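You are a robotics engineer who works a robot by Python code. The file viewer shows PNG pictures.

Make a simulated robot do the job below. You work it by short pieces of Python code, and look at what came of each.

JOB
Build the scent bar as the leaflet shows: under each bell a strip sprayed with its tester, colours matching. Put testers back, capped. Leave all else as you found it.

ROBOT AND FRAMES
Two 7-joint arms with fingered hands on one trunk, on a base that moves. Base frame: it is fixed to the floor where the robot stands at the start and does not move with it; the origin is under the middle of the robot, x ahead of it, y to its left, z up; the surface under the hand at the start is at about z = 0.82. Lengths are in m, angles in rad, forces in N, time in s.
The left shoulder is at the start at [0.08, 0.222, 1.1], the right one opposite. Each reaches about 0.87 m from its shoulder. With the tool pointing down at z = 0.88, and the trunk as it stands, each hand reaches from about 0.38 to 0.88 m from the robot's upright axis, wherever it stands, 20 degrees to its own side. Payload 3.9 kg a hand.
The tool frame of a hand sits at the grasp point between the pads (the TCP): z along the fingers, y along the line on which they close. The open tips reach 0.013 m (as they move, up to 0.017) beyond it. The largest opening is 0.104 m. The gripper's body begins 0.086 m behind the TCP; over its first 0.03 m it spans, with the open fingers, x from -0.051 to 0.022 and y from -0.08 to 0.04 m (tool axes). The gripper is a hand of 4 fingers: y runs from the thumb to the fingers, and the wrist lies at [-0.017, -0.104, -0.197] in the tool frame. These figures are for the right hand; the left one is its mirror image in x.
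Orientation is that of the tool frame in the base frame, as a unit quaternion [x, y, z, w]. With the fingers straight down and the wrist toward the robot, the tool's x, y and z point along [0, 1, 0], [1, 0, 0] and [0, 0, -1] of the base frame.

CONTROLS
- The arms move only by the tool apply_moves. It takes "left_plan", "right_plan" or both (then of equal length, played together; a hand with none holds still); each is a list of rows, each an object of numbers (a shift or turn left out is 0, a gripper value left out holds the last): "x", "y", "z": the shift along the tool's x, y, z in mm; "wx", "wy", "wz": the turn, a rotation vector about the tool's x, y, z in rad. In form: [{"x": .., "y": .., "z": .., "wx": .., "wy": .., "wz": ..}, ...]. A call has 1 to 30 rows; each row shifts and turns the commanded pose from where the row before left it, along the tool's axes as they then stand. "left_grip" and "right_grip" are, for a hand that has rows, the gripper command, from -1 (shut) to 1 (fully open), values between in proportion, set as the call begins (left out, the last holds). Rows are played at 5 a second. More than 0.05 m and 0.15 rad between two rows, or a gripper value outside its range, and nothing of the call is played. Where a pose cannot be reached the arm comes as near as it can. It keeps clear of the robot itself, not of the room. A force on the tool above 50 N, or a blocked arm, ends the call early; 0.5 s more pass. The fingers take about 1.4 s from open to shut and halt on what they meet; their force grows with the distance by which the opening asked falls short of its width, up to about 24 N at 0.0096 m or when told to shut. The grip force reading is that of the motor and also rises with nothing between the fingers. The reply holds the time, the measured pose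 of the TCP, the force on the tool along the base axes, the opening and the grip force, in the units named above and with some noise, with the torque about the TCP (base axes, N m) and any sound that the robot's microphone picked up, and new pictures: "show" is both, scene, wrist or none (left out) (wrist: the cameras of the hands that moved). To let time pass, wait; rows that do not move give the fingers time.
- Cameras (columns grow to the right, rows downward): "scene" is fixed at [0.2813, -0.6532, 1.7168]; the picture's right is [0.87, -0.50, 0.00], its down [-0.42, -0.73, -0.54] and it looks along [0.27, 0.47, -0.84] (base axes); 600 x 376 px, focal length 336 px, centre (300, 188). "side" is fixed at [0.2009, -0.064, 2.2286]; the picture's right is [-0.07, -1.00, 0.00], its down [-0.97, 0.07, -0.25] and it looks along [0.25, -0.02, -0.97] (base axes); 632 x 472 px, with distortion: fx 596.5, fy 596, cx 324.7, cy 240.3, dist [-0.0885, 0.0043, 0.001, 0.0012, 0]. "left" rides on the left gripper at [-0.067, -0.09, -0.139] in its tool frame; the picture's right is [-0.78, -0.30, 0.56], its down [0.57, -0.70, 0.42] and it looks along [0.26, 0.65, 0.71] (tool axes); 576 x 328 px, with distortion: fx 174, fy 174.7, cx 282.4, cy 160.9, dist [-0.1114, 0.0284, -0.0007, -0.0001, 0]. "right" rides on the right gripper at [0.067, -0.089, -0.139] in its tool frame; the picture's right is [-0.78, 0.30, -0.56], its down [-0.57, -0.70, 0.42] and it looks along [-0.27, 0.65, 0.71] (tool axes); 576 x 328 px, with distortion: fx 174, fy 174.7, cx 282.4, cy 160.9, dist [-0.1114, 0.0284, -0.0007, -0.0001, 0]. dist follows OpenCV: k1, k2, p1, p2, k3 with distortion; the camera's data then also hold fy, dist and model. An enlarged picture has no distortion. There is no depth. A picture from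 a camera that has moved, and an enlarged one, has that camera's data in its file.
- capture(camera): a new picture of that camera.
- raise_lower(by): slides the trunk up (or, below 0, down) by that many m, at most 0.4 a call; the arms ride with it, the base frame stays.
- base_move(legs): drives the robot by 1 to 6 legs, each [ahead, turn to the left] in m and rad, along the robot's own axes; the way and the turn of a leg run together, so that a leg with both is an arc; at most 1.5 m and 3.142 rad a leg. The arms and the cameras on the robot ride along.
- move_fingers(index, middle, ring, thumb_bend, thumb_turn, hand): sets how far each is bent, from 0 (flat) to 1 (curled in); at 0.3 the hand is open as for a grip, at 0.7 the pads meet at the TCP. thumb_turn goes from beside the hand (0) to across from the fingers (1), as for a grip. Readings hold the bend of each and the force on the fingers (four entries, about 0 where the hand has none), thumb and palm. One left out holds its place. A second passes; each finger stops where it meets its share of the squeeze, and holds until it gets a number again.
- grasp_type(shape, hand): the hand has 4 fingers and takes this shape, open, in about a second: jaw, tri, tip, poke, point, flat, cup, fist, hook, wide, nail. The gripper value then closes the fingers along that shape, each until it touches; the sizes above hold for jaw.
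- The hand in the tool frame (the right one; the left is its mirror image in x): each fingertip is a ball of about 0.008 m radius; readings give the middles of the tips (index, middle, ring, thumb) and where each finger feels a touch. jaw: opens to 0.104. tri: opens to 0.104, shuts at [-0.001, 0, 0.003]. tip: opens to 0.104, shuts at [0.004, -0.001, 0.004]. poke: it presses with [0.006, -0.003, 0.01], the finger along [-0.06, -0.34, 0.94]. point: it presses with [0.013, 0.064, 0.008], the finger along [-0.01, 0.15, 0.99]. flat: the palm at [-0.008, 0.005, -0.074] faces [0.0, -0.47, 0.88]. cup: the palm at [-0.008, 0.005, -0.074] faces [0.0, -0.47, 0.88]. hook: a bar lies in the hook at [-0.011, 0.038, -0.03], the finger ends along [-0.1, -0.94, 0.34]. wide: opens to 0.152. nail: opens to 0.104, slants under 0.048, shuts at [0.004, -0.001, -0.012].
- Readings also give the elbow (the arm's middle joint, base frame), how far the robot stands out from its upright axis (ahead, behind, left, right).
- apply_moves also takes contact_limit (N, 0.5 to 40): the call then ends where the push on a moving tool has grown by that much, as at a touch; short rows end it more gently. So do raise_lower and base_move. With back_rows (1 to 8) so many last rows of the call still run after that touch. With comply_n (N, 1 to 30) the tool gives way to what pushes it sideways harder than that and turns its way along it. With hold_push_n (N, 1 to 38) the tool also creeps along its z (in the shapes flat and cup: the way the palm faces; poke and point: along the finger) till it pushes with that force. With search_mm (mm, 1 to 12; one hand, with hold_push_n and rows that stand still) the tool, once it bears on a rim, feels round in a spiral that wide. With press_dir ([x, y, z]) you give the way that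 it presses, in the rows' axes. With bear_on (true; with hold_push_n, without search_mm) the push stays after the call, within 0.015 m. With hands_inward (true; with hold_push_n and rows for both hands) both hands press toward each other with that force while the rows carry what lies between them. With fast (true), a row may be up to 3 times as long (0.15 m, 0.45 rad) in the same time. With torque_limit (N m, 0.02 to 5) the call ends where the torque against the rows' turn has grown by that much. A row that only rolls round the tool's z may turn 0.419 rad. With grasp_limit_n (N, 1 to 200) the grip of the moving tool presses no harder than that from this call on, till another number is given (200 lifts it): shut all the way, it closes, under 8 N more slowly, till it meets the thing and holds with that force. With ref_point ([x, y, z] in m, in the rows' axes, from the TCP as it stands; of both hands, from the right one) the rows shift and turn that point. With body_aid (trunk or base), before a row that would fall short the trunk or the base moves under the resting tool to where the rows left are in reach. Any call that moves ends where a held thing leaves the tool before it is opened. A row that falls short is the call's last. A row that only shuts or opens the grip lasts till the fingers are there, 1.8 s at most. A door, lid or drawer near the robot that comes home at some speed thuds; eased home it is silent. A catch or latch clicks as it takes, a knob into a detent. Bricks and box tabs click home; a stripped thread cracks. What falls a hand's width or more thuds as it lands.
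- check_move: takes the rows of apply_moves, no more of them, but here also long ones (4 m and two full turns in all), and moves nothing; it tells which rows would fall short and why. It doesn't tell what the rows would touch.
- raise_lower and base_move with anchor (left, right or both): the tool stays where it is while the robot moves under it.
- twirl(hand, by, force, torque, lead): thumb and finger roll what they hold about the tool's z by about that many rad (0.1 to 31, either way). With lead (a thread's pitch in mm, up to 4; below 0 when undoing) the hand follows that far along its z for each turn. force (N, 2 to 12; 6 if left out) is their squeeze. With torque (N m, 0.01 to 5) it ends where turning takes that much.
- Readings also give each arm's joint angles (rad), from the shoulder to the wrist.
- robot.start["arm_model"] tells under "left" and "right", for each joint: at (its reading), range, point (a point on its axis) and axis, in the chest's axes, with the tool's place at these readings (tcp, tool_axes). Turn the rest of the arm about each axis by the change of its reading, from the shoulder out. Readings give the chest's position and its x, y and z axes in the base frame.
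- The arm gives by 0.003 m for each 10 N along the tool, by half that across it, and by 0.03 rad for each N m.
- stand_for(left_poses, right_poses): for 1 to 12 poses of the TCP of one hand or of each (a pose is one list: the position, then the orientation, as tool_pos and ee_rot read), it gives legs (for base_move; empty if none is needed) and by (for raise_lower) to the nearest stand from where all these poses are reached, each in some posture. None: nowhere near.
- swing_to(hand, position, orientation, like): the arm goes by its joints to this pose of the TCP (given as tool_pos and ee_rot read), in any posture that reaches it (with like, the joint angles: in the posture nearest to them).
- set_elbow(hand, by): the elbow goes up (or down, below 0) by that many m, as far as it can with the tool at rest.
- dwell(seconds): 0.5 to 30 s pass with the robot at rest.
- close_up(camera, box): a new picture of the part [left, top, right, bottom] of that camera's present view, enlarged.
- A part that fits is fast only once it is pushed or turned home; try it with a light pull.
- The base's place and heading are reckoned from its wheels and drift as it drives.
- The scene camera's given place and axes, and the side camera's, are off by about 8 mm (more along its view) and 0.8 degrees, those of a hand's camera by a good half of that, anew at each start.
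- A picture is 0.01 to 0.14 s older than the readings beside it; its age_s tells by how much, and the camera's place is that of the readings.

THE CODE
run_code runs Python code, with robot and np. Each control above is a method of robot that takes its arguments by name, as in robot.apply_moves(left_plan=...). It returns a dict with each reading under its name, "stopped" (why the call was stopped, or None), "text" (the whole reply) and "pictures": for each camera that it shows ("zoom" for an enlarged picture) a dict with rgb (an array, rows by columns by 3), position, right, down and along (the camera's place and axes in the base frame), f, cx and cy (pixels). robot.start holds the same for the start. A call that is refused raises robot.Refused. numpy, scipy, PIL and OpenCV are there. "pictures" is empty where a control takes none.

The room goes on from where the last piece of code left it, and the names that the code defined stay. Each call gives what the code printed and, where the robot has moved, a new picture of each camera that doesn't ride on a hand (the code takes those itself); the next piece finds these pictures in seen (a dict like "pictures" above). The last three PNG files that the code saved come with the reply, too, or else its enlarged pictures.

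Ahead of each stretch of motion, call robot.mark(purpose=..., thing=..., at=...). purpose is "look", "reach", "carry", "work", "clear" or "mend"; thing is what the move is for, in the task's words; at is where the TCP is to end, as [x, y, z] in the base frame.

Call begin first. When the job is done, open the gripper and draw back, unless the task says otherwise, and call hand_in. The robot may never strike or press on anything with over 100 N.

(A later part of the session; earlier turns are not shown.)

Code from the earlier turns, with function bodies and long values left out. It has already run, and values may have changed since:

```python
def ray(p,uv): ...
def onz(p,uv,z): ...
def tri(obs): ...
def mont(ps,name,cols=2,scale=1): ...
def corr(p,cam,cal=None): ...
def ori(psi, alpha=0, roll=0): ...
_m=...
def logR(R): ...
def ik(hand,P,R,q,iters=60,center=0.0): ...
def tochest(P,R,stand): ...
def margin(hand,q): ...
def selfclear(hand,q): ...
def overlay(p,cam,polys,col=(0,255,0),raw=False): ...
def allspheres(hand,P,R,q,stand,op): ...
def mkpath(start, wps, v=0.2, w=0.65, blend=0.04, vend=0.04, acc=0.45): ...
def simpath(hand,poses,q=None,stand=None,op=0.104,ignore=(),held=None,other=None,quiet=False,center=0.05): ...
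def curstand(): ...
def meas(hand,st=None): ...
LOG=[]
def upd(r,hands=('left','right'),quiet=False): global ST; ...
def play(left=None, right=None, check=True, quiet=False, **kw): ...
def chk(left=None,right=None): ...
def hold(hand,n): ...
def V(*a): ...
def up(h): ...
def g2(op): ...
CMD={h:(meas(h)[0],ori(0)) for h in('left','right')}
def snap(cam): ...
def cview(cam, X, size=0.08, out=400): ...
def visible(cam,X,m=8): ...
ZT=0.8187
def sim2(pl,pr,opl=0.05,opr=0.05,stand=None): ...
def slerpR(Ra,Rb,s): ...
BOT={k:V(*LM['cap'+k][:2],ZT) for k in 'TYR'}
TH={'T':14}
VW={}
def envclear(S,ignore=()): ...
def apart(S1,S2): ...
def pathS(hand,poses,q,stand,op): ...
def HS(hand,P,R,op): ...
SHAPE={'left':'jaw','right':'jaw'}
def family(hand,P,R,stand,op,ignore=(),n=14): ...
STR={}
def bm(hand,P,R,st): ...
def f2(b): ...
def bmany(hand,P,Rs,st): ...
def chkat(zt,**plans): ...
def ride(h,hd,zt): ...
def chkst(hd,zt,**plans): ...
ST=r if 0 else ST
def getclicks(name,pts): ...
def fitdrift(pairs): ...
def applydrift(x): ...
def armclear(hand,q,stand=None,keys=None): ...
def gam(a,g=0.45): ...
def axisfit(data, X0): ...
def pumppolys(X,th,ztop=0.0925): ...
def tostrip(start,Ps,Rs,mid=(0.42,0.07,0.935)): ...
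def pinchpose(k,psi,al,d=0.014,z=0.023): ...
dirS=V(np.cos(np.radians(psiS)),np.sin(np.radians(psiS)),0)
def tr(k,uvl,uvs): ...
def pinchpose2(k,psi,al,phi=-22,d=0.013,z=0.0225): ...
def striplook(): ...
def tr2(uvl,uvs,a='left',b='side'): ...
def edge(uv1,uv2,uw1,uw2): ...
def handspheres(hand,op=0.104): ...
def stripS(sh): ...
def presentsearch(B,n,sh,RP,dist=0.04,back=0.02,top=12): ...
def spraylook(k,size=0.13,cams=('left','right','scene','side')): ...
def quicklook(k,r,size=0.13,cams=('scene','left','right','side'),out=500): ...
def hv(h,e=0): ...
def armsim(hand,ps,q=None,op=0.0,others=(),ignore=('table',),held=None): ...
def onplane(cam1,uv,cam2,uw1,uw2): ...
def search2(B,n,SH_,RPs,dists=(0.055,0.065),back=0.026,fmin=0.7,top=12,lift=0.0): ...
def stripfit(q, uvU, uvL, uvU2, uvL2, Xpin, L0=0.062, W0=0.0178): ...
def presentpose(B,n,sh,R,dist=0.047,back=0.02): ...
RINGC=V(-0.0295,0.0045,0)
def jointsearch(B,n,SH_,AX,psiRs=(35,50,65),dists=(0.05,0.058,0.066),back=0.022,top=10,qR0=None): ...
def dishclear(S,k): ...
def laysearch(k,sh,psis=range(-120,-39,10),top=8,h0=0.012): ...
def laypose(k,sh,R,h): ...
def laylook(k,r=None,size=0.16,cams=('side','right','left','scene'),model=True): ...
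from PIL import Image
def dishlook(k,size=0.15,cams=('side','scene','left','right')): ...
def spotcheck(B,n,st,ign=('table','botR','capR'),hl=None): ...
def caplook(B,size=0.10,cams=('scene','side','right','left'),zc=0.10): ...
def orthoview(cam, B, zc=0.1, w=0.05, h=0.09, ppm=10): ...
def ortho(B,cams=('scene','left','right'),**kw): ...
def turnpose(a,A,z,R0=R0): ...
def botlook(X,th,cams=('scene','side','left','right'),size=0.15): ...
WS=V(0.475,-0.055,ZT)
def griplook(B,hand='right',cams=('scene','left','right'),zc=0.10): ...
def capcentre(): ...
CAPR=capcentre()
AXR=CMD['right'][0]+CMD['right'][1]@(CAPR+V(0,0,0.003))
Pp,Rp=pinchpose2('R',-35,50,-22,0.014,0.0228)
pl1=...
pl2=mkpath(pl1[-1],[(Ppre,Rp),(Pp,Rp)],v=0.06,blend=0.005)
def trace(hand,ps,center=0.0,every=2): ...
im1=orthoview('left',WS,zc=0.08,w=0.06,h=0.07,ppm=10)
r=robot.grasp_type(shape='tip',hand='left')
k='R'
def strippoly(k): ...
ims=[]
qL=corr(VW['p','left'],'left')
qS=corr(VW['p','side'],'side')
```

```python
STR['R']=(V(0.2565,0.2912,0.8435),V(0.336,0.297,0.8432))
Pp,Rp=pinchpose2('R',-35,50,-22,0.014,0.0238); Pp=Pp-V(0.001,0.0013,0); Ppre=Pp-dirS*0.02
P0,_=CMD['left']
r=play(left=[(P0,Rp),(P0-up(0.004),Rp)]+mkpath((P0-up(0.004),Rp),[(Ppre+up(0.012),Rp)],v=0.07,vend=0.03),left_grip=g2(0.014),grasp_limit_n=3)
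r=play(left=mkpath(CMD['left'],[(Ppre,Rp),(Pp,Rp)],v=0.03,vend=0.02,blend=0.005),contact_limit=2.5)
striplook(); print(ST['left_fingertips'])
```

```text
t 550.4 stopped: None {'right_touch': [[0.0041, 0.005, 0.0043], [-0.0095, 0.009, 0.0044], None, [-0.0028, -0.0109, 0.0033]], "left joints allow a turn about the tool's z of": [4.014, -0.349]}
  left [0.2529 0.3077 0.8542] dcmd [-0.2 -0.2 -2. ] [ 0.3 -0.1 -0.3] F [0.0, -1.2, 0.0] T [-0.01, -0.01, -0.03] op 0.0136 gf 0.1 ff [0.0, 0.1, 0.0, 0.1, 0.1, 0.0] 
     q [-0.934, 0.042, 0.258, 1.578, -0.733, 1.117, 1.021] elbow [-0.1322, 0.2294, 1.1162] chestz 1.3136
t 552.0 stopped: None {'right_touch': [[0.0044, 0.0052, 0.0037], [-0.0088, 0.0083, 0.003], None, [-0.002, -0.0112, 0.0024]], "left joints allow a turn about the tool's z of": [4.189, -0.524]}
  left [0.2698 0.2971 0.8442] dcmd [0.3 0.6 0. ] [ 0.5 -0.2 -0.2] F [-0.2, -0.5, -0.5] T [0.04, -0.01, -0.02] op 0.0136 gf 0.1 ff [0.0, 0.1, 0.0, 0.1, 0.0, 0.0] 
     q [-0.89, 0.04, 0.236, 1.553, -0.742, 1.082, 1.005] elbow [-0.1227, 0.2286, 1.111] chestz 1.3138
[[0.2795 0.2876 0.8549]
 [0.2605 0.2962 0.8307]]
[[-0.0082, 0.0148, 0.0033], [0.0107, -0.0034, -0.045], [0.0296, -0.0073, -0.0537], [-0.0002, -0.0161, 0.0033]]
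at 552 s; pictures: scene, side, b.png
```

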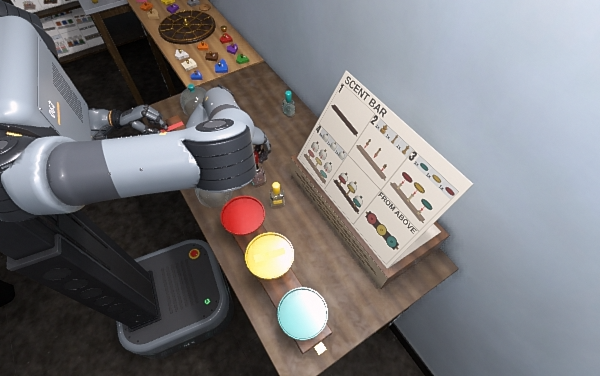

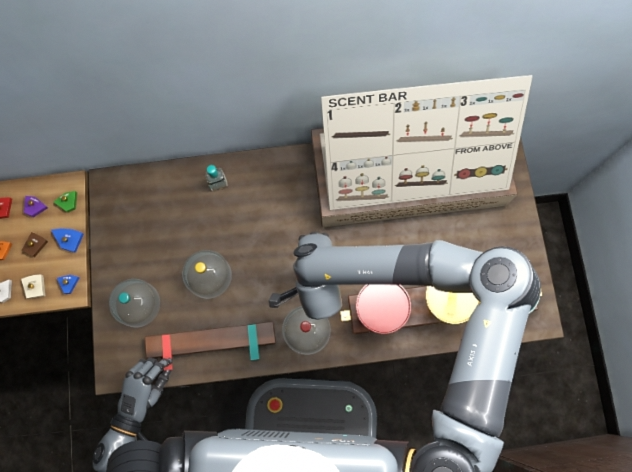

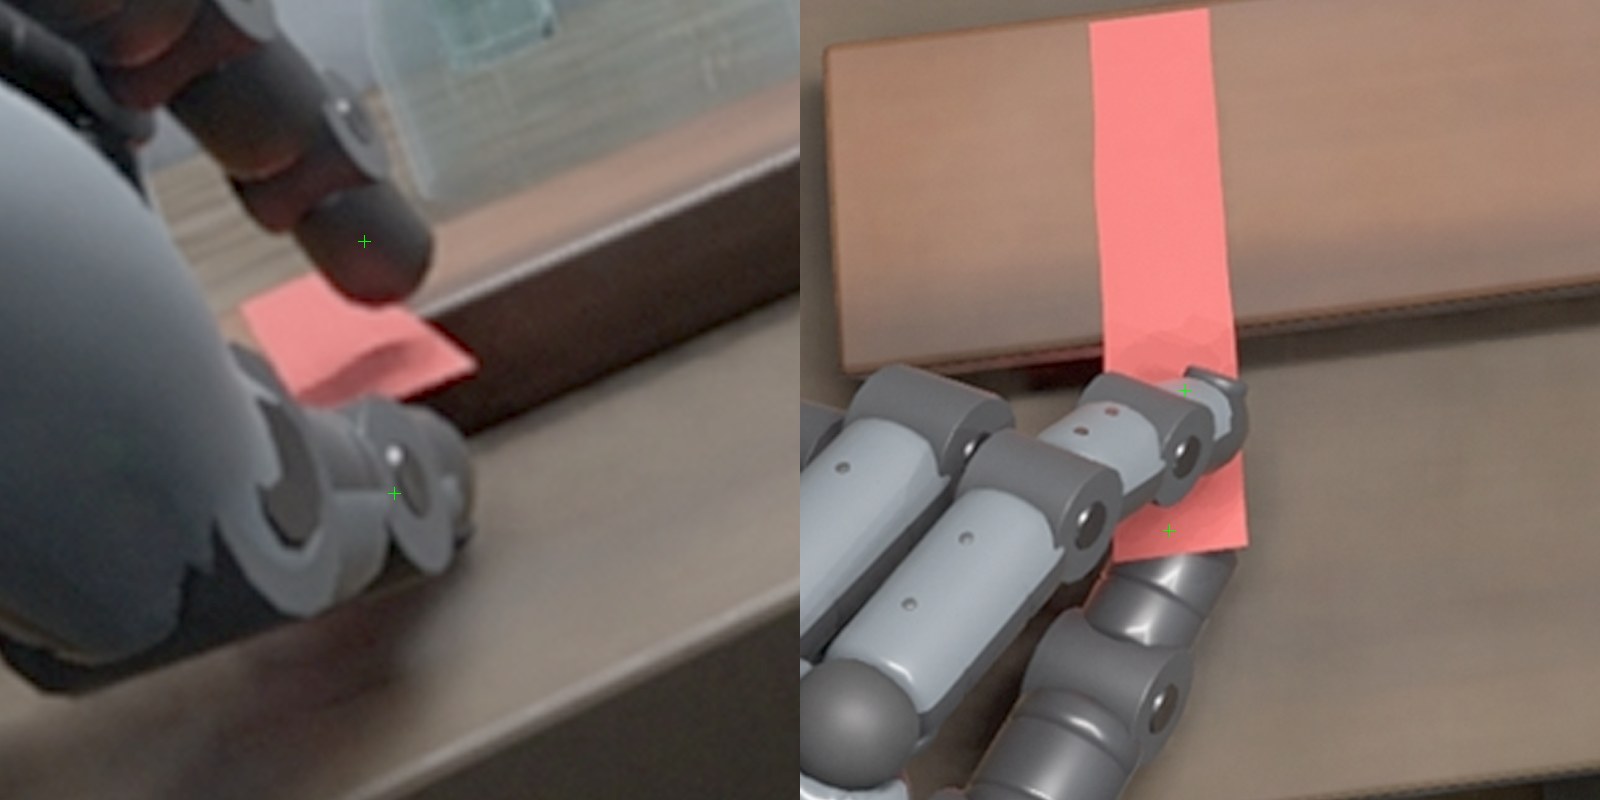

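```python
P0,_=CMD['left']; P1=P0+V(0.004,0.0015,0)
r=play(left=[(P1,Rp)],contact_limit=2.5)
r=play(left=hold('left',1),left_grip=-1,grasp_limit_n=3)
striplook(); print(ST['left_fingertips'])
```

```text
t 552.6 stopped: None {'right_touch': [[0.0044, 0.0056, 0.004], [-0.0085, 0.0078, 0.003], None, [-0.002, -0.0116, 0.0028]], "left joints allow a turn about the tool's z of": [4.189, -0.698]}
  left [0.2742 0.2984 0.8439] dcmd [ 0.7  0.4 -0.3] [ 0.5  0.1 -0.2] F [-0.1, -0.7, 0.8] T [0.0, 0.03, -0.02] op 0.0136 gf 0.0 ff [0.0, 0.1, 0.0, 0.0, 0.1, 0.1] 
     q [-0.887, 0.056, 0.223, 1.555, -0.724, 1.066, 1.002] elbow [-0.1215, 0.2326, 1.1087] chestz 1.3132
t 553.7 stopped: None {'left_mean force': [0.05, 0.12, -0.18], 'right_mean force': [0.05, -0.04, -0.18], 'right_touch': [[0.0043, 0.005, 0.0029], [-0.0094, 0.0083, 0.0036], None, [-0.002, -0.0109, 0.0027]], "left joints allow a turn about the tool's z of": [4.189, -0.698]}
  left [0.274  0.2981 0.8441] dcmd [ 0.5  0.1 -0.1] [ 0.5  0.  -0.1] F [0.2, -0.2, 0.6] T [-0.02, 0.01, -0.01] op 0.0 gf 3.1 ff [0.0, 0.0, 0.1, 0.0, 0.0, 0.0] 
     q [-0.887, 0.056, 0.223, 1.555, -0.724, 1.066, 1.002] elbow [-0.1215, 0.2326, 1.1087] chestz 1.3132
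[[0.2791 0.2886 0.8471]
 [0.2726 0.2975 0.8362]]
[[-0.0077, 0.0061, 0.0054], [0.0107, -0.0034, -0.045], [0.0296, -0.0073, -0.0537], [0.0012, -0.0066, 0.0045]]
at 554 s; pictures: scene, side, b.png
```

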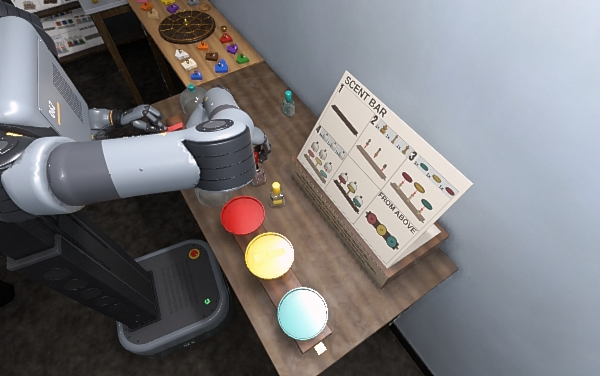

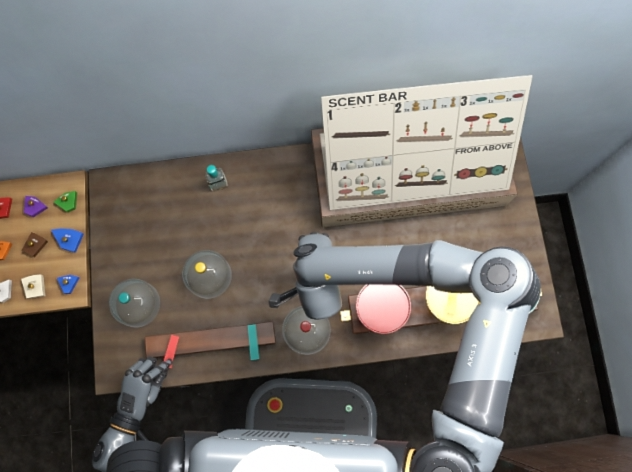

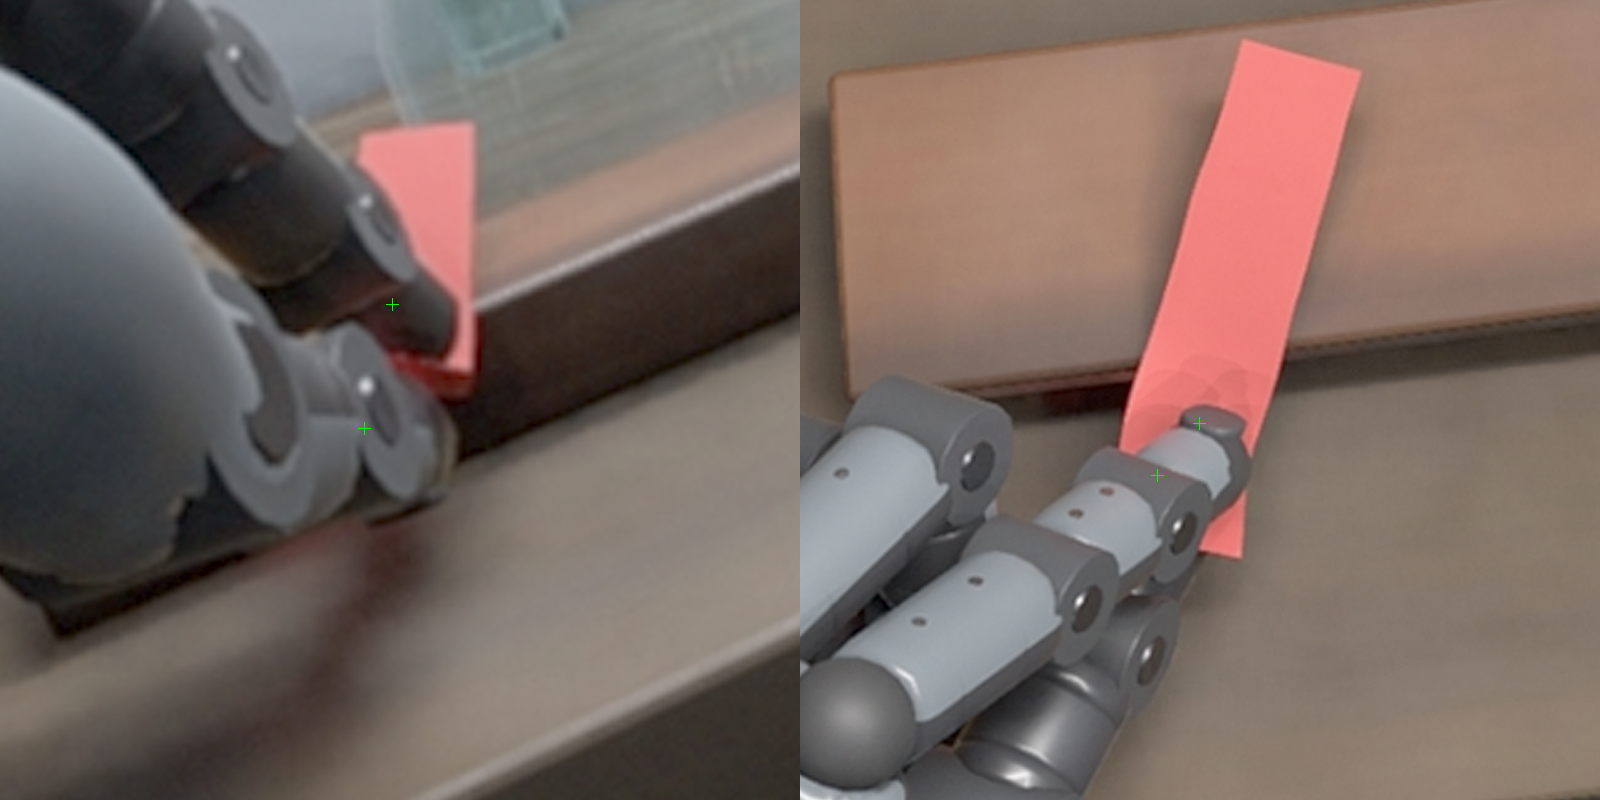

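```python
def shfrom(U,L,U2=None,L2=None):
    Pm,Rm=meas('left'); tips=np.array(ST['left_fingertips']); pin=(tips[0]+tips[3])/2
    u,l=Rm.T@(U-Pm),Rm.T@(L-Pm); e=(u+l)/2; t=e-pin; Ln=np.linalg.norm(t); t/=Ln
    w=u-l; wd=np.linalg.norm(w); w-=t*(w@t); n=np.cross(t,w); n/=np.linalg.norm(n)
    if n[1]<0: n=-n
    print('pin',pin,'end',e,'len %.4f width %.4f'%(Ln,wd),'t',t,'n',n); return dict(end=e,t=t,n=n),pin
qL=corr(VW['p','left'],'left'); qS=corr(VW['p','side'],'side')
U=tri([(qL,(360,134)),(qS,(442,40))]); L=tri([(qL,(474,122)),(qS,(561,71))]); print(U,L)
SHR,pinR=shfrom(U[0],L[0])
striplook()
```

```text
(array([0.3338, 0.2791, 0.8611]), [np.float64(0.0001394705993000284), np.float64(0.0001394705992999929)]) (array([0.3286, 0.2624, 0.857 ]), [np.float64(9.999745272029848e-05), np.float64(9.999745272017152e-05)])
pin [-0.0033 -0.0002  0.0049] end [-0.0095  0.052   0.0381] len 0.0622 width 0.0180 t [-0.1012  0.8399  0.5331] n [-0.4855  0.426  -0.7634]
[[0.2791 0.2886 0.8471]
 [0.2726 0.2975 0.8362]]
at 554 s; pictures: b.png
```

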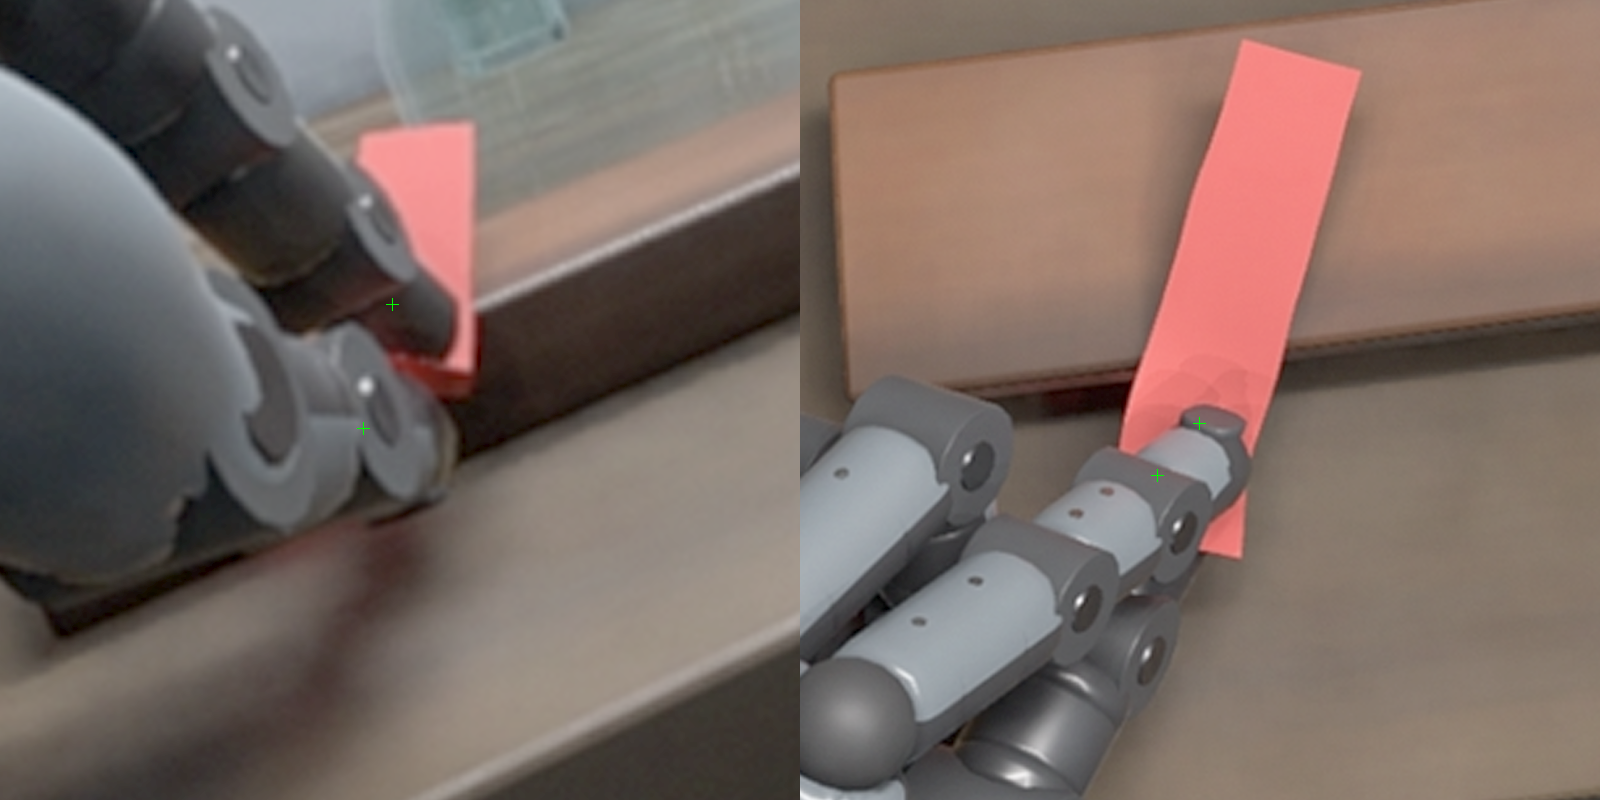

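```python
SH_=SHR; PINCH=pinR
BOT['R']=V(0.4735,-0.056,ZT)
def fullsearch(B,n,sh,AX,psiRs=(50,58),dists=(0.04,0.048),back=0.02,fmin=0.75,top=12,psis=range(-130,30,10)):
    nd=hv(n); cands=[]; RS={}; st=curstand()
    for pr in psiRs:
        Rr=ori(pr); Pr=V(AX[0],AX[1],0.926)-Rr@RINGC
        S_=HS('right',Pr,Rr,0.012); RS[pr]=(np.vstack([S_[0],S_[0]-up(0.016)]),np.r_[S_[1],S_[1]])
    SS=stripS(sh); Rl=CMD['left'][1]
    for psi in psis:
        for al in range(0,101,10):
            for ro in range(-60,61,10):
                R=ori(psi,al,ro); f=abs((R@sh['n'])@nd)
                if f<fmin: continue
                for dist in dists:
                    P,_=presentpose(B,n,sh,R,dist,back); P=P+up(0.004)
                    if ((P+R@PINCH)-B)@nd<dist-0.012: continue
                    S=HS('left',P,R,0.0); S=(np.vstack([S[0],P+SS[0]@R.T]),np.r_[S[1],SS[1]]); e,k=envclear(S)
                    if e<0.012: continue
                    for pr in psiRs:
                        a=apart(S,RS[pr])
                        if a>0.004: cands.append([min(a,0.012)+0.02*f-0.004*np.linalg.norm(logR(R@Rl.T))-0.4*(dist-0.04),psi,al,ro,dist,pr,round(f,2),round(a,3),P,R])
    cands.sort(key=lambda o:-o[0]); out=[]; print(len(cands))
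    for c in cands[:120]:
        P,R=c[-2:]; P0,R0=CMD['left']
        ps=mkpath(CMD['left'],[(P0+up(0.12),R0),(P+nd*0.10+up(0.09),slerpR(R0,R,0.9)),(P+nd*0.03+up(0.01),R),(P,R)])
        we,wo,m,err,q=armsim('left',ps[3:])
        if err<0.002 and we[0]>0.012:
            out.append(c+[ps])
            print(c[1:6],'f',c[6],'apart',c[7],'env %.3f %s m %.2f'%(*we,m),np.round(R@sh['t'],2),np.round(P,3))
            if len(out)>=top: break
    return out
C=fullsearch(BOT['R'],83,SH_,AXR)
```

```text
5
[-30, 40, 40, 0.048, 50] f 0.79 apart 0.006 env 0.013 bellR m 0.03 [ 0.77 -0.63  0.04] [0.444 0.02  0.913]
[-40, 30, 60, 0.048, 50] f 0.83 apart 0.006 env 0.016 bellR m 0.03 [ 0.75 -0.65 -0.11] [0.444 0.019 0.919]
[-30, 50, 60, 0.048, 50] f 0.75 apart 0.007 env 0.015 rail m 0.03 [ 0.67 -0.74  0.06] [0.447 0.024 0.911]
[-30, 50, 60, 0.048, 58] f 0.75 apart 0.007 env 0.015 rail m 0.03 [ 0.67 -0.74  0.06] [0.447 0.024 0.911]
[-40, 30, 50, 0.048, 50] f 0.82 apart 0.004 env 0.022 bellR m 0.04 [ 0.74 -0.66 -0.1 ] [0.446 0.02  0.919]
at 554 s; pictures: none, as the robot has not moved
```

```python
def fullsearch(B,n,sh,AX,psiRs=(40,50,60),N=40000,fmin=0.6,top=14,dr=(0.034,0.056),seed=0):
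    nd=hv(n); cands=[]; RS={}; st=curstand(); rg=np.random.default_rng(seed)
    for pr in psiRs:
        Rr=ori(pr); Pr=V(AX[0],AX[1],0.926)-Rr@RINGC
        S_=HS('right',Pr,Rr,0.012); cap=np.array([Pr+Rr@(CAPR+V(0,0,z)) for z in (0,0.01,0.02)]); S_=(np.vstack([S_[0],cap]),np.r_[S_[1],[0.0105]*3])
        RS[pr]=(np.vstack([S_[0],S_[0]-up(0.016)]),np.r_[S_[1],S_[1]])
    SS=stripS(sh); Rl=CMD['left'][1]; X0,r0=handspheres('left',0.0); X0=np.vstack([X0,SS[0]]); r0=np.r_[r0,SS[1]]
    for i in range(N):
        psi,al,ro=rg.uniform(-150,40),rg.uniform(-10,80),rg.uniform(-70,80)
        R=ori(psi,al,ro); f=abs((R@sh['n'])@nd)
        if f<fmin: continue
        dist=rg.uniform(*dr); back=rg.uniform(0.016,0.024)
        P,_=presentpose(B,n,sh,R,dist,back); P=P+up(0.004)
        S=(P+X0@R.T,r0)
        if (S[0][:,2]-r0).min()<ZT+0.012: continue
        # nothing of the hand in the jet before the strip
        d=S[0][:len(X0)-10]-(B+up(0.0905)); a_=d@nd; lat=np.linalg.norm(d-a_[:,None]*nd,axis=1)-r0[:-10]
        if ((a_>0)&(a_<dist+0.005)&(lat<0.012)).any(): continue
        aa={pr:apart(S,RS[pr]) for pr in psiRs}; pr=max(aa,key=lambda k:min(aa[k],0.012)+1e-5*k)
        if aa[pr]<0.005: continue
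        e,k=envclear(S)
        if e<0.012: continue
        cands.append([min(aa[pr],0.012)+0.03*f-0.003*np.linalg.norm(logR(R@Rl.T))-0.5*(dist-0.04)+0.3*min(e,0.025),round(psi),round(al),round(ro),round(dist,3),pr,round(float(f),2),round(float(aa[pr]),3),back,P,R])
    cands.sort(key=lambda o:-o[0]); out=[]; print(len(cands))
    for c in cands[:150]:
        P,R=c[-2:]; P0,R0=CMD['left']
        ps=mkpath(CMD['left'],[(P0+up(0.12),R0),(P+nd*0.10+up(0.09),slerpR(R0,R,0.9)),(P+nd*0.03+up(0.01),R),(P,R)])
        we,wo,m,err,q=armsim('left',ps[3:])
        if err<0.002 and we[0]>0.012:
            out.append(c+[ps])
            print(c[1:6],'f',c[6],'apart',c[7],'env %.3f %s m %.2f'%(*we,margin('left',q)),np.round(R@sh['t'],2),np.round(P,3))
            if len(out)>=top: break
    return out
C=fullsearch(BOT['R'],83,SH_,AXR)
```

```text
387
[-26, 31, 38, 0.052, 40] f 0.86 apart 0.008 env 0.025 bellR m 0.20 [ 0.86 -0.5  -0.09] [0.438 0.02  0.919]
[-32, 47, 54, 0.051, 60] f 0.75 apart 0.011 env 0.025 rail m 0.03 [ 0.67 -0.74  0.07] [0.446 0.029 0.911]
[-14, 36, 23, 0.05, 40] f 0.76 apart 0.007 env 0.028 bellR m 0.21 [ 0.93 -0.36  0.02] [0.435 0.012 0.913]
[-29, 42, 39, 0.049, 50] f 0.78 apart 0.01 env 0.015 bellR m 0.03 [ 0.77 -0.63  0.06] [0.441 0.023 0.912]
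[-32, 47, 54, 0.052, 50] f 0.76 apart 0.011 env 0.027 knobR m 0.03 [ 0.69 -0.72  0.06] [0.446 0.029 0.911]
[-38, 30, 31, 0.055, 40] f 0.74 apart 0.012 env 0.047 bellR m 0.33 [ 0.74 -0.66 -0.09] [0.446 0.03  0.919]
[-19, 31, 27, 0.049, 40] f 0.8 apart 0.006 env 0.035 bellR m 0.10 [ 0.91 -0.41 -0.06] [0.436 0.013 0.917]
[-32, 47, 44, 0.052, 50] f 0.72 apart 0.011 env 0.028 bellR m 0.03 [ 0.68 -0.73  0.11] [0.447 0.029 0.909]
[-33, 46, 48, 0.056, 60] f 0.74 apart 0.012 env 0.034 bellR m 0.03 [ 0.68 -0.73  0.08] [0.447 0.033 0.911]
[-42, 34, 52, 0.049, 50] f 0.76 apart 0.01 env 0.032 bellR m 0.26 [ 0.67 -0.74 -0.06] [0.447 0.026 0.917]
[-32, 31, 41, 0.051, 40] f 0.84 apart 0.007 env 0.022 bellR m 0.31 [ 0.81 -0.57 -0.09] [0.444 0.019 0.918]
[-27, 35, 31, 0.05, 40] f 0.77 apart 0.008 env 0.027 bellR m 0.40 [ 0.83 -0.56 -0.01] [0.44  0.021 0.915]
[-35, 43, 54, 0.052, 50] f 0.75 apart 0.011 env 0.030 knobR m 0.03 [ 0.67 -0.74  0.03] [0.447 0.03  0.913]
[-17, 36, 30, 0.047, 40] f 0.82 apart 0.005 env 0.020 bellR m 0.22 [ 0.92 -0.4   0.01] [0.438 0.009 0.914]
at 554 s; pictures: none, as the robot has not moved
```

```python
RINGB=V(-0.0296,0.0072,-0.0004)
def presspose(AX,ps,ro,zball):
    Rr=ori(ps,0,ro); return V(AX[0],AX[1],zball)-Rr@RINGB,Rr
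def rightS(P,R,op=0.012):
    S_=HS('right',P,R,op); cap=np.array([P+R@(CAPR+V(0,0,z)) for z in (0,0.01,0.02)]); return (np.vstack([S_[0],cap]),np.r_[S_[1],[0.0105]*3])
nd=hv(83); N0=BOT['R']+up(0.0905); SS=stripS(SH_)
for ps in (45,55):
  for ro in (0,12):
    RS=[rightS(*presspose(AXR,ps,ro,z)) for z in (0.928,0.914)]
    P,R=presspose(AXR,ps,ro,0.922); T=P+np.array(ST['right_fingertips'])@R.T; d=T-N0; a_=d@nd
    print(ps,ro,'jet gap',np.round(np.linalg.norm(d-a_[:,None]*nd,axis=1)-0.008,4),np.round(a_,3))
    for o in ((-27,33,35),(-32,33,42),(-25,31,38),(-35,35,48)):
        for dist in (0.042,0.048):
            P,R=presentpose(BOT['R'],83,SH_,ori(*o),dist,0.02); P=P+up(0.003)
            S=HS('left',P,R,0.0); SW=(P+SS[0]@R.T,SS[1])
            print('   ',o,dist,'f %.2f'%abs(R@SH_['n']@nd),'hand %.3f strip %.3f'%(min(apart(S,x) for x in RS),min(apart(SW,x) for x in RS)),'env %.3f %s'%envclear(S),'stripenv %.3f %s'%envclear(SW))
```

```text
45 0 jet gap [0.0189 0.0044 0.005  0.03  ] [ 0.024  0.017  0.    -0.001]
    (-27, 33, 35) 0.042 f 0.82 hand 0.002 strip 0.009 env 0.022 bellR stripenv 0.018 botR
    (-27, 33, 35) 0.048 f 0.82 hand 0.003 strip 0.013 env 0.022 bellR stripenv 0.021 botR
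    (-32, 33, 42) 0.042 f 0.83 hand 0.003 strip 0.008 env 0.015 bellR stripenv 0.017 botR
    (-32, 33, 42) 0.048 f 0.83 hand 0.005 strip 0.012 env 0.017 bellR stripenv 0.020 botR
    (-25, 31, 38) 0.042 f 0.87 hand 0.001 strip 0.007 env 0.021 bellR stripenv 0.018 botR
    (-25, 31, 38) 0.048 f 0.87 hand 0.001 strip 0.011 env 0.022 bellR stripenv 0.021 botR
    (-35, 35, 48) 0.042 f 0.82 hand 0.005 strip 0.009 env 0.012 bellR stripenv 0.017 botR
    (-35, 35, 48) 0.048 f 0.82 hand 0.008 strip 0.013 env 0.016 bellR stripenv 0.020 botR
45 12 jet gap [0.0223 0.0077 0.005  0.032 ] [ 0.024  0.017  0.    -0.001]
    (-27, 33, 35) 0.042 f 0.82 hand 0.001 strip 0.013 env 0.022 bellR stripenv 0.018 botR
    (-27, 33, 35) 0.048 f 0.82 hand 0.004 strip 0.018 env 0.022 bellR stripenv 0.021 botR
    (-32, 33, 42) 0.042 f 0.83 hand 0.003 strip 0.013 env 0.015 bellR stripenv 0.017 botR
    (-32, 33, 42) 0.048 f 0.83 hand 0.006 strip 0.018 env 0.017 bellR stripenv 0.020 botR
    (-25, 31, 38) 0.042 f 0.87 hand -0.001 strip 0.011 env 0.021 bellR stripenv 0.018 botR
    (-25, 31, 38) 0.048 f 0.87 hand 0.001 strip 0.016 env 0.022 bellR stripenv 0.021 botR
    (-35, 35, 48) 0.042 f 0.82 hand 0.005 strip 0.012 env 0.012 bellR stripenv 0.017 botR
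    (-35, 35, 48) 0.048 f 0.82 hand 0.008 strip 0.017 env 0.016 bellR stripenv 0.020 botR
55 0 jet gap [0.0225 0.0065 0.005  0.0292] [ 0.019  0.015  0.    -0.008]
    (-27, 33, 35) 0.042 f 0.82 hand -0.003 strip 0.013 env 0.022 bellR stripenv 0.018 botR
    (-27, 33, 35) 0.048 f 0.82 hand -0.002 strip 0.017 env 0.022 bellR stripenv 0.021 botR
    (-32, 33, 42) 0.042 f 0.83 hand -0.001 strip 0.013 env 0.015 bellR stripenv 0.017 botR
    (-32, 33, 42) 0.048 f 0.83 hand 0.000 strip 0.017 env 0.017 bellR stripenv 0.020 botR
    (-25, 31, 38) 0.042 f 0.87 hand -0.004 strip 0.012 env 0.021 bellR stripenv 0.018 botR
    (-25, 31, 38) 0.048 f 0.87 hand -0.003 strip 0.016 env 0.022 bellR stripenv 0.021 botR
    (-35, 35, 48) 0.042 f 0.82 hand 0.001 strip 0.012 env 0.012 bellR stripenv 0.017 botR
    (-35, 35, 48) 0.048 f 0.82 hand 0.003 strip 0.016 env 0.016 bellR stripenv 0.020 botR
55 12 jet gap [0.0256 0.0095 0.005  0.0312] [ 0.019  0.015  0.    -0.008]
    (-27, 33, 35) 0.042 f 0.82 hand -0.000 strip 0.016 env 0.022 bellR stripenv 0.018 botR
    (-27, 33, 35) 0.048 f 0.82 hand 0.000 strip 0.021 env 0.022 bellR stripenv 0.021 botR
    (-32, 33, 42) 0.042 f 0.83 hand 0.001 strip 0.014 env 0.015 bellR stripenv 0.017 botR
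    (-32, 33, 42) 0.048 f 0.83 hand 0.003 strip 0.019 env 0.017 bellR stripenv 0.020 botR
    (-25, 31, 38) 0.042 f 0.87 hand -0.003 strip 0.016 env 0.021 bellR stripenv 0.018 botR
    (-25, 31, 38) 0.048 f 0.87 hand -0.001 strip 0.021 env 0.022 bellR stripenv 0.021 botR
    (-35, 35, 48) 0.042 f 0.82 hand 0.003 strip 0.012 env 0.012 bellR stripenv 0.017 botR
    (-35, 35, 48) 0.048 f 0.82 hand 0.006 strip 0.017 env 0.016 bellR stripenv 0.020 botR
at 554 s; pictures: none, as the robot has not moved
```

```python
def presspose(AX,o,zball):
    Rr=ori(*o); return V(AX[0],AX[1],zball)-Rr@RINGB,Rr
def bothscore(x,B,n,sh,AX,verbose=False,qs=None):
    nd=hv(n); N0=B+up(0.0905); SS=stripS(sh)
    oR=x[:3]; oL=x[3:6]; dist=x[6]/1000
    RS=[rightS(*presspose(AX,oR,z)) for z in (0.93,0.914)]
    P,R=presspose(AX,oR,0.921); T=np.vstack([P+np.array(ST['right_fingertips'])[[0,1]]@R.T,P+R@(CAPR+V(0,0,0.017))]); d=T-N0; a_=d@nd
    jet=np.min(np.linalg.norm(d-np.maximum(a_,0)[:,None]*nd,axis=1)-np.array([0.008,0.008,0.0105])-0.25*np.maximum(a_,0))
    Pq,Rq=presspose(AX,oR,0.914); cb=Pq+Rq@(CAPR+V(0,0,0.027)); capz=cb[2]-0.0105*np.hypot(Rq[2,0],Rq[2,1])-(ZT+0.061); capr=np.hypot(*(cb-B)[:2])-0.0195
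    eR=envclear(RS[1],('botR','capR','botT','capT') if n<200 else ())[0]
    P,R=presentpose(B,n,sh,ori(*oL),dist,0.02); P=P+up(0.003)
    S=HS('left',P,R,0.0); SW=(P+SS[0]@R.T,SS[1]); f=abs(R@sh['n']@nd)
    a=min(apart(S,y) for y in RS); a2=min(apart(SW,y) for y in RS); e=envclear(S); e2=envclear(SW)
    d=S[0]-N0; a_=d@nd; lat=np.linalg.norm(d-a_[:,None]*nd,axis=1)-S[1]; blk=np.min(np.where((a_>0)&(a_<dist+0.005),lat,1))
    sc=min(a,0.014)+0.5*min(a2,0.01)+0.7*min(e[0],0.02)+min(e2[0],0.01)+0.025*f-0.45*dist+min(jet,0.004)+min(capz,0.004)+min(capr,0.005)+min(blk,0.012)+0.5*min(eR,0.02)-0.00012*(abs(oR[1])+abs(oR[2]))
    if verbose: print(np.round(x,0),'f %.2f hands %.3f strip %.3f env %.3f %s stripenv %.3f jet %.3f capz %.3f capr %.3f blk %.3f eR %.3f'%(f,a,a2,*e,e2[0],jet,capz,capr,blk,eR))
    return sc
from scipy.optimize import differential_evolution
s=differential_evolution(lambda x:-bothscore(x,BOT['R'],83,SH_,AXR),[(25,62),(-15,15),(-5,18),(-50,-10),(20,50),(20,55),(36,52)],seed=1,maxiter=25,popsize=10,polish=False)
bothscore(s.x,BOT['R'],83,SH_,AXR,True); XS=s.x
```

```text
[ 53.   0.  17. -40.  46.  49.  43.] f 0.67 hands 0.014 strip 0.010 env 0.027 rail stripenv 0.018 jet 0.006 capz 0.013 capr 0.013 blk 0.046 eR 0.052
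at 554 s; pictures: none, as the robot has not moved
```

```python
XS=np.array([52,0,16,-37,41,46,44.]); bothscore(XS,BOT['R'],83,SH_,AXR,True)
oR=XS[:3]; Ph,Rh=presspose(AXR,oR,0.930)
P0,R0=CMD['right']
pr=mkpath(CMD['right'],[(V(Ph[0],Ph[1],0.958),Rh),(Ph,Rh)],v=0.08,blend=0.006)
simpath('right',pr,op=0.011,center=0)
Ps,Rs=presentpose(BOT['R'],83,SH_,ori(*XS[3:6]),XS[6]/1000,0.02); Ps=Ps+up(0.003)
P0,R0=CMD['left']
Lp=(Ps+nd*0.045+up(0.03),Rs)
pl=mkpath(CMD['left'],[(P0+V(-0.005,0,0.04),R0),(P0+V(0.02,-0.04,0.12),R0),(V(0.385,0.13,0.975),slerpR(R0,Rs,0.7)),Lp],v=0.16,blend=0.03)
SS=stripS(SH_)
simpath('left',pl+[(Ps+nd*0.02+up(0.01),Rs),(Ps,Rs)],op=0.0,center=0,held=SS); trace('left',pl+[(Ps,Rs)],every=3)
sim2(pl+[(Ps,Rs)],pr+[pr[-1]]*8,0,0.011); chk(left=pl+[(Ps+nd*0.02+up(0.01),Rs),(Ps,Rs)],right=pr)
```

```text
[ 52.   0.  16. -37.  41.  46.  44.] f 0.74 hands 0.010 strip 0.013 env 0.024 bellR stripenv 0.018 jet 0.005 capz 0.012 capr 0.012 blk 0.038 eR 0.052
right rows 9 ikerr 0.000 margin 0.03 self 0.089 dq 0.46 elbowz 1.35 [(4, 'capR', 8, 'hand')] q [ 1.99  0.45 -2.53  1.65 -2.   -0.38 -1.91]
left rows 17 ikerr 0.000 margin 0.03 self -0.072 dq 0.16 elbowz 1.08 [(18, 'botR', 16, 'held'), (19, 'rail', 0, 'hand'), (20, 'capR', 16, 'held'), (24, 'bellR', 16, 'hand'), (26, 'table', 0, 'hand')] q [-0.77 -0.35 -0.29  1.81 -1.47  0.49  0.13]
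0 [0.271 0.298 0.86 ] [-0.93  0.05  0.22  1.62 -0.73  1.05  1.03] m 0.22 self 0.012
3 [0.287 0.268 0.943] [-1.09  0.02  0.17  1.97 -0.81  0.92  1.18] m 0.06 self -0.001
6 [0.327 0.212 0.968] [-1.1  -0.06  0.05  2.12 -1.02  0.8   1.01] m 0.06 self -0.015
9 [0.371 0.15  0.973] [-1.03 -0.13 -0.1   2.16 -1.28  0.68  0.74] m 0.13 self -0.034
12 [0.428 0.088 0.954] [-0.84 -0.19 -0.2   2.03 -1.5   0.55  0.49] m 0.21 self -0.054
15 [0.447 0.02  0.912] [-0.77 -0.34 -0.29  1.81 -1.46  0.49  0.13] m 0.06 self -0.072
arms apart 0.010 at row 15
check: every row is in reach
at 554 s; pictures: scene, side
```

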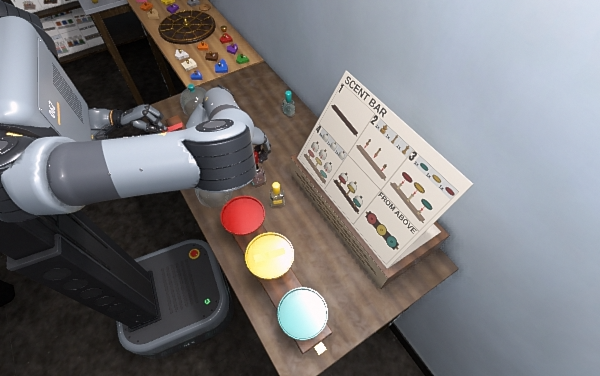

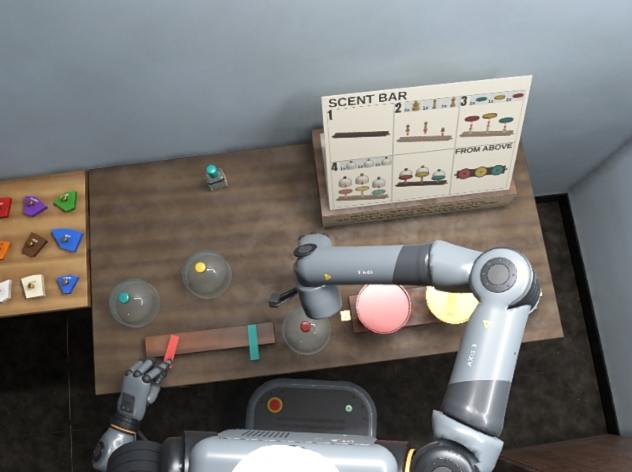

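```python
st=curstand()
print(_m['right']['rng'])
for o in ((52,0,16),(45,0,16),(45,8,16),(52,8,16),(45,-8,16),(40,0,16),(52,-8,16),(45,0,10)):
    P,R=presspose(AXR,o,0.914); b=bm('right',P,R,st)
    ps=mkpath(CMD['right'],[(V(P[0],P[1],0.958),R),(P,R)],v=0.08,blend=0.006)
    we,wo,m,err,q=armsim('right',ps)
    print(o,'best',None if not b else (round(b[0],2),np.round(b[1],2)),'path m %.2f'%m,np.round(q,2)); bothscore(np.r_[o,XS[3:]],BOT['R'],83,SH_,AXR,True)
b=bm('left',Ps,Rs,st); print(b,envclear(allspheres('left',Ps,Rs,b[1],st,0.0)), Ps+Rs@V(0.017,-0.104,-0.197))
```

```text
[[-1.1519  2.9671]
 [-0.4014  2.5656]
 [-2.5656  2.5656]
 [ 0.0349  2.5133]
 [-2.8623  2.8623]
 [-2.0071  2.0071]
 [-3.002   3.002 ]]
(52, 0, 16) best (np.float64(0.56), array([ 1.38,  0.9 , -2.  ,  1.7 , -0.69,  0.2 ,  2.41])) path m 0.03 [ 1.94  0.44 -2.52  1.62 -1.99 -0.37 -1.94]
[ 52.   0.  16. -37.  41.  46.  44.] f 0.74 hands 0.010 strip 0.013 env 0.024 bellR stripenv 0.018 jet 0.005 capz 0.012 capr 0.012 blk 0.038 eR 0.052
(45, 0, 16) best (np.float64(0.49), array([ 0.95,  0.96, -1.5 ,  2.03,  0.92, -0.52,  0.65])) path m 0.05 [ 1.91  0.49 -2.49  1.66 -1.81 -0.29 -2.07]
[ 45.   0.  16. -37.  41.  46.  44.] f 0.74 hands 0.011 strip 0.013 env 0.024 bellR stripenv 0.018 jet 0.004 capz 0.012 capr 0.012 blk 0.038 eR 0.054
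(45, 8, 16) best (np.float64(0.52), array([ 1.54,  0.86, -2.05,  1.75, -2.18, -0.01, -2.15])) path m 0.39 [ 1.54  0.86 -2.01  1.79 -2.47  0.04 -1.85]
[ 45.   8.  16. -37.  41.  46.  44.] f 0.74 hands 0.011 strip 0.015 env 0.024 bellR stripenv 0.018 jet 0.004 capz 0.011 capr 0.012 blk 0.038 eR 0.053
(52, 8, 16) best (np.float64(0.71), array([ 1.18,  0.98, -1.86,  1.76, -0.6 ,  0.1 ,  2.16])) path m 0.36 [ 1.66  0.77 -2.17  1.72 -2.35 -0.15 -1.94]
[ 52.   8.  16. -37.  41.  46.  44.] f 0.74 hands 0.010 strip 0.015 env 0.024 bellR stripenv 0.018 jet 0.006 capz 0.011 capr 0.012 blk 0.038 eR 0.053
(45, -8, 16) best (np.float64(0.53), array([ 1.02,  0.9 , -1.47,  1.98,  1.13, -0.68,  0.53])) path m 0.03 [ 1.31  0.91 -1.74  1.65 -1.51  0.48 -2.97]
[ 45.  -8.  16. -37.  41.  46.  44.] f 0.74 hands 0.011 strip 0.010 env 0.024 bellR stripenv 0.018 jet 0.003 capz 0.013 capr 0.013 blk 0.038 eR 0.052
(40, 0, 16) best (np.float64(0.48), array([ 0.9 ,  0.95, -1.48,  2.04,  0.77, -0.56,  0.81])) path m 0.18 [ 1.8   0.64 -2.33  1.69 -1.81 -0.11 -2.17]
[ 40.   0.  16. -37.  41.  46.  44.] f 0.74 hands 0.012 strip 0.012 env 0.024 bellR stripenv 0.018 jet 0.003 capz 0.012 capr 0.013 blk 0.038 eR 0.054
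(52, -8, 16) best (np.float64(0.56), array([ 1.06,  0.89, -1.49,  1.95,  1.3 , -0.68,  0.32])) path m 0.03 [ 1.47  0.92 -1.92  1.68 -1.49  0.41 -2.97]
[ 52.  -8.  16. -37.  41.  46.  44.] f 0.74 hands 0.009 strip 0.009 env 0.024 bellR stripenv 0.018 jet 0.005 capz 0.013 capr 0.013 blk 0.038 eR 0.051
(45, 0, 10) best (np.float64(0.46), array([ 0.91,  0.94, -1.49,  2.05,  0.72, -0.6 ,  0.74])) path m 0.25 [ 1.74  0.7  -2.23  1.72 -1.89  0.03 -2.29]
[ 45.   0.  10. -37.  41.  46.  44.] f 0.74 hands 0.011 strip 0.013 env 0.024 bellR stripenv 0.018 jet 0.002 capz 0.010 capr 0.010 blk 0.038 eR 0.053
(np.float64(0.664141071627613), array([-0.0665,  0.7772, -0.9952,  1.8491, -1.551 , -0.6252,  1.2725])) (np.float64(0.023604040254934188), 'bellR') [0.2538 0.1082 0.9801]
at 554 s; pictures: none, as the robot has not moved
```

```python
oR=(50,8,16); Ph,Rh=presspose(AXR,oR,0.930)
pr=mkpath(CMD['right'],[(V(Ph[0],Ph[1],0.958),Rh),(Ph,Rh)],v=0.08,blend=0.006)
simpath('right',pr,op=0.011,center=0); sim2(pl,pr,0,0.011); chk(left=pl,right=pr)
robot.mark(purpose='carry',thing='red strip',at=[float(x) for x in Ps])
r=play(left=pl,right=pr)
def stripviews(cams=('left','side','right','scene'),size=0.13,out=600):
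    Pm,Rm=meas('left'); w=np.cross(SH_['n'],SH_['t']); ims=[]
    pol=np.array([Pm+Rm@(SH_['end']-SH_['t']*d+w*b) for d,b in((0.045,-0.009),(0,-0.009),(0,0.009),(0.045,0.009))])
    X=Pm+Rm@(SH_['end']-SH_['t']*0.03)
    for cam in cams:
        snap(cam)
        if not visible(cam,X): print(cam,'not visible'); continue
        v=cview(cam,X,size,out); VW['p',cam]=v; w_=dict(v); w_['rgb']=gam(v['rgb'],0.7); ims.append(overlay(w_,cam,[pol]))
    mont(ims,'b.png',2,1)
stripviews(); print(ST['left_fingertips'],ST['right_fingertips'])
```

```text
right rows 9 ikerr 0.000 margin 0.40 self 0.131 dq 0.20 elbowz 1.35 [(5, 'capR', 8, 'hand')] q [ 1.68  0.81 -2.15  1.77 -2.37 -0.1  -1.9 ]
arms apart 0.042 at row 14
check: every row is in reach
t 557.6 stopped: None {'right_touch': [[0.0036, 0.0047, 0.0048], [-0.0087, 0.0092, 0.0027], None, [-0.0031, -0.0108, 0.003]], "left joints allow a turn about the tool's z of": [4.363, 0.0], "right joints allow a turn about the tool's z of": [6.283, -2.269]}
  left [0.4521 0.0628 0.9403] dcmd [-0.9 -1.9 -1.7] [0.6 0.  0.2] F [-0.4, -0.1, 0.1] T [0.0, -0.02, 0.01] op 0.0 gf 3.3 ff [0.0, 0.0, 0.1, 0.0, 0.1, 0.0] 
     q [-0.656, 0.129, -0.431, 1.977, -1.035, 0.145, 0.091] elbow [-0.0634, 0.2438, 1.068] chestz 1.314
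  right [ 0.4465 -0.0441  0.9364] dcmd [-2.4 -1.2 -0.4] [-0.2 -0.3 -0.1] F [-0.2, 0.5, -0.7] T [0.05, -0.02, 0.01] op 0.0125 gf 11.0 ff [6.1, 3.3, 0.0, 0.0, 7.6, 0.1] 
     q [1.674, 0.819, -2.135, 1.782, -2.389, -0.082, -1.885] elbow [0.3186, -0.3682, 1.3814] chestz 1.314
[[-0.0074, 0.0042, 0.0049], [0.0104, -0.0033, -0.0521], [0.0296, -0.0059, -0.0587], [0.0012, -0.0066, 0.0045]] [[0.007, 0.0093, 0.0039], [-0.0108, 0.0139, 0.0035], [-0.0298, 0.0075, -0.0004], [0.0005, -0.0173, 0.0019]]
at 558 s; pictures: scene, side, b.png
```

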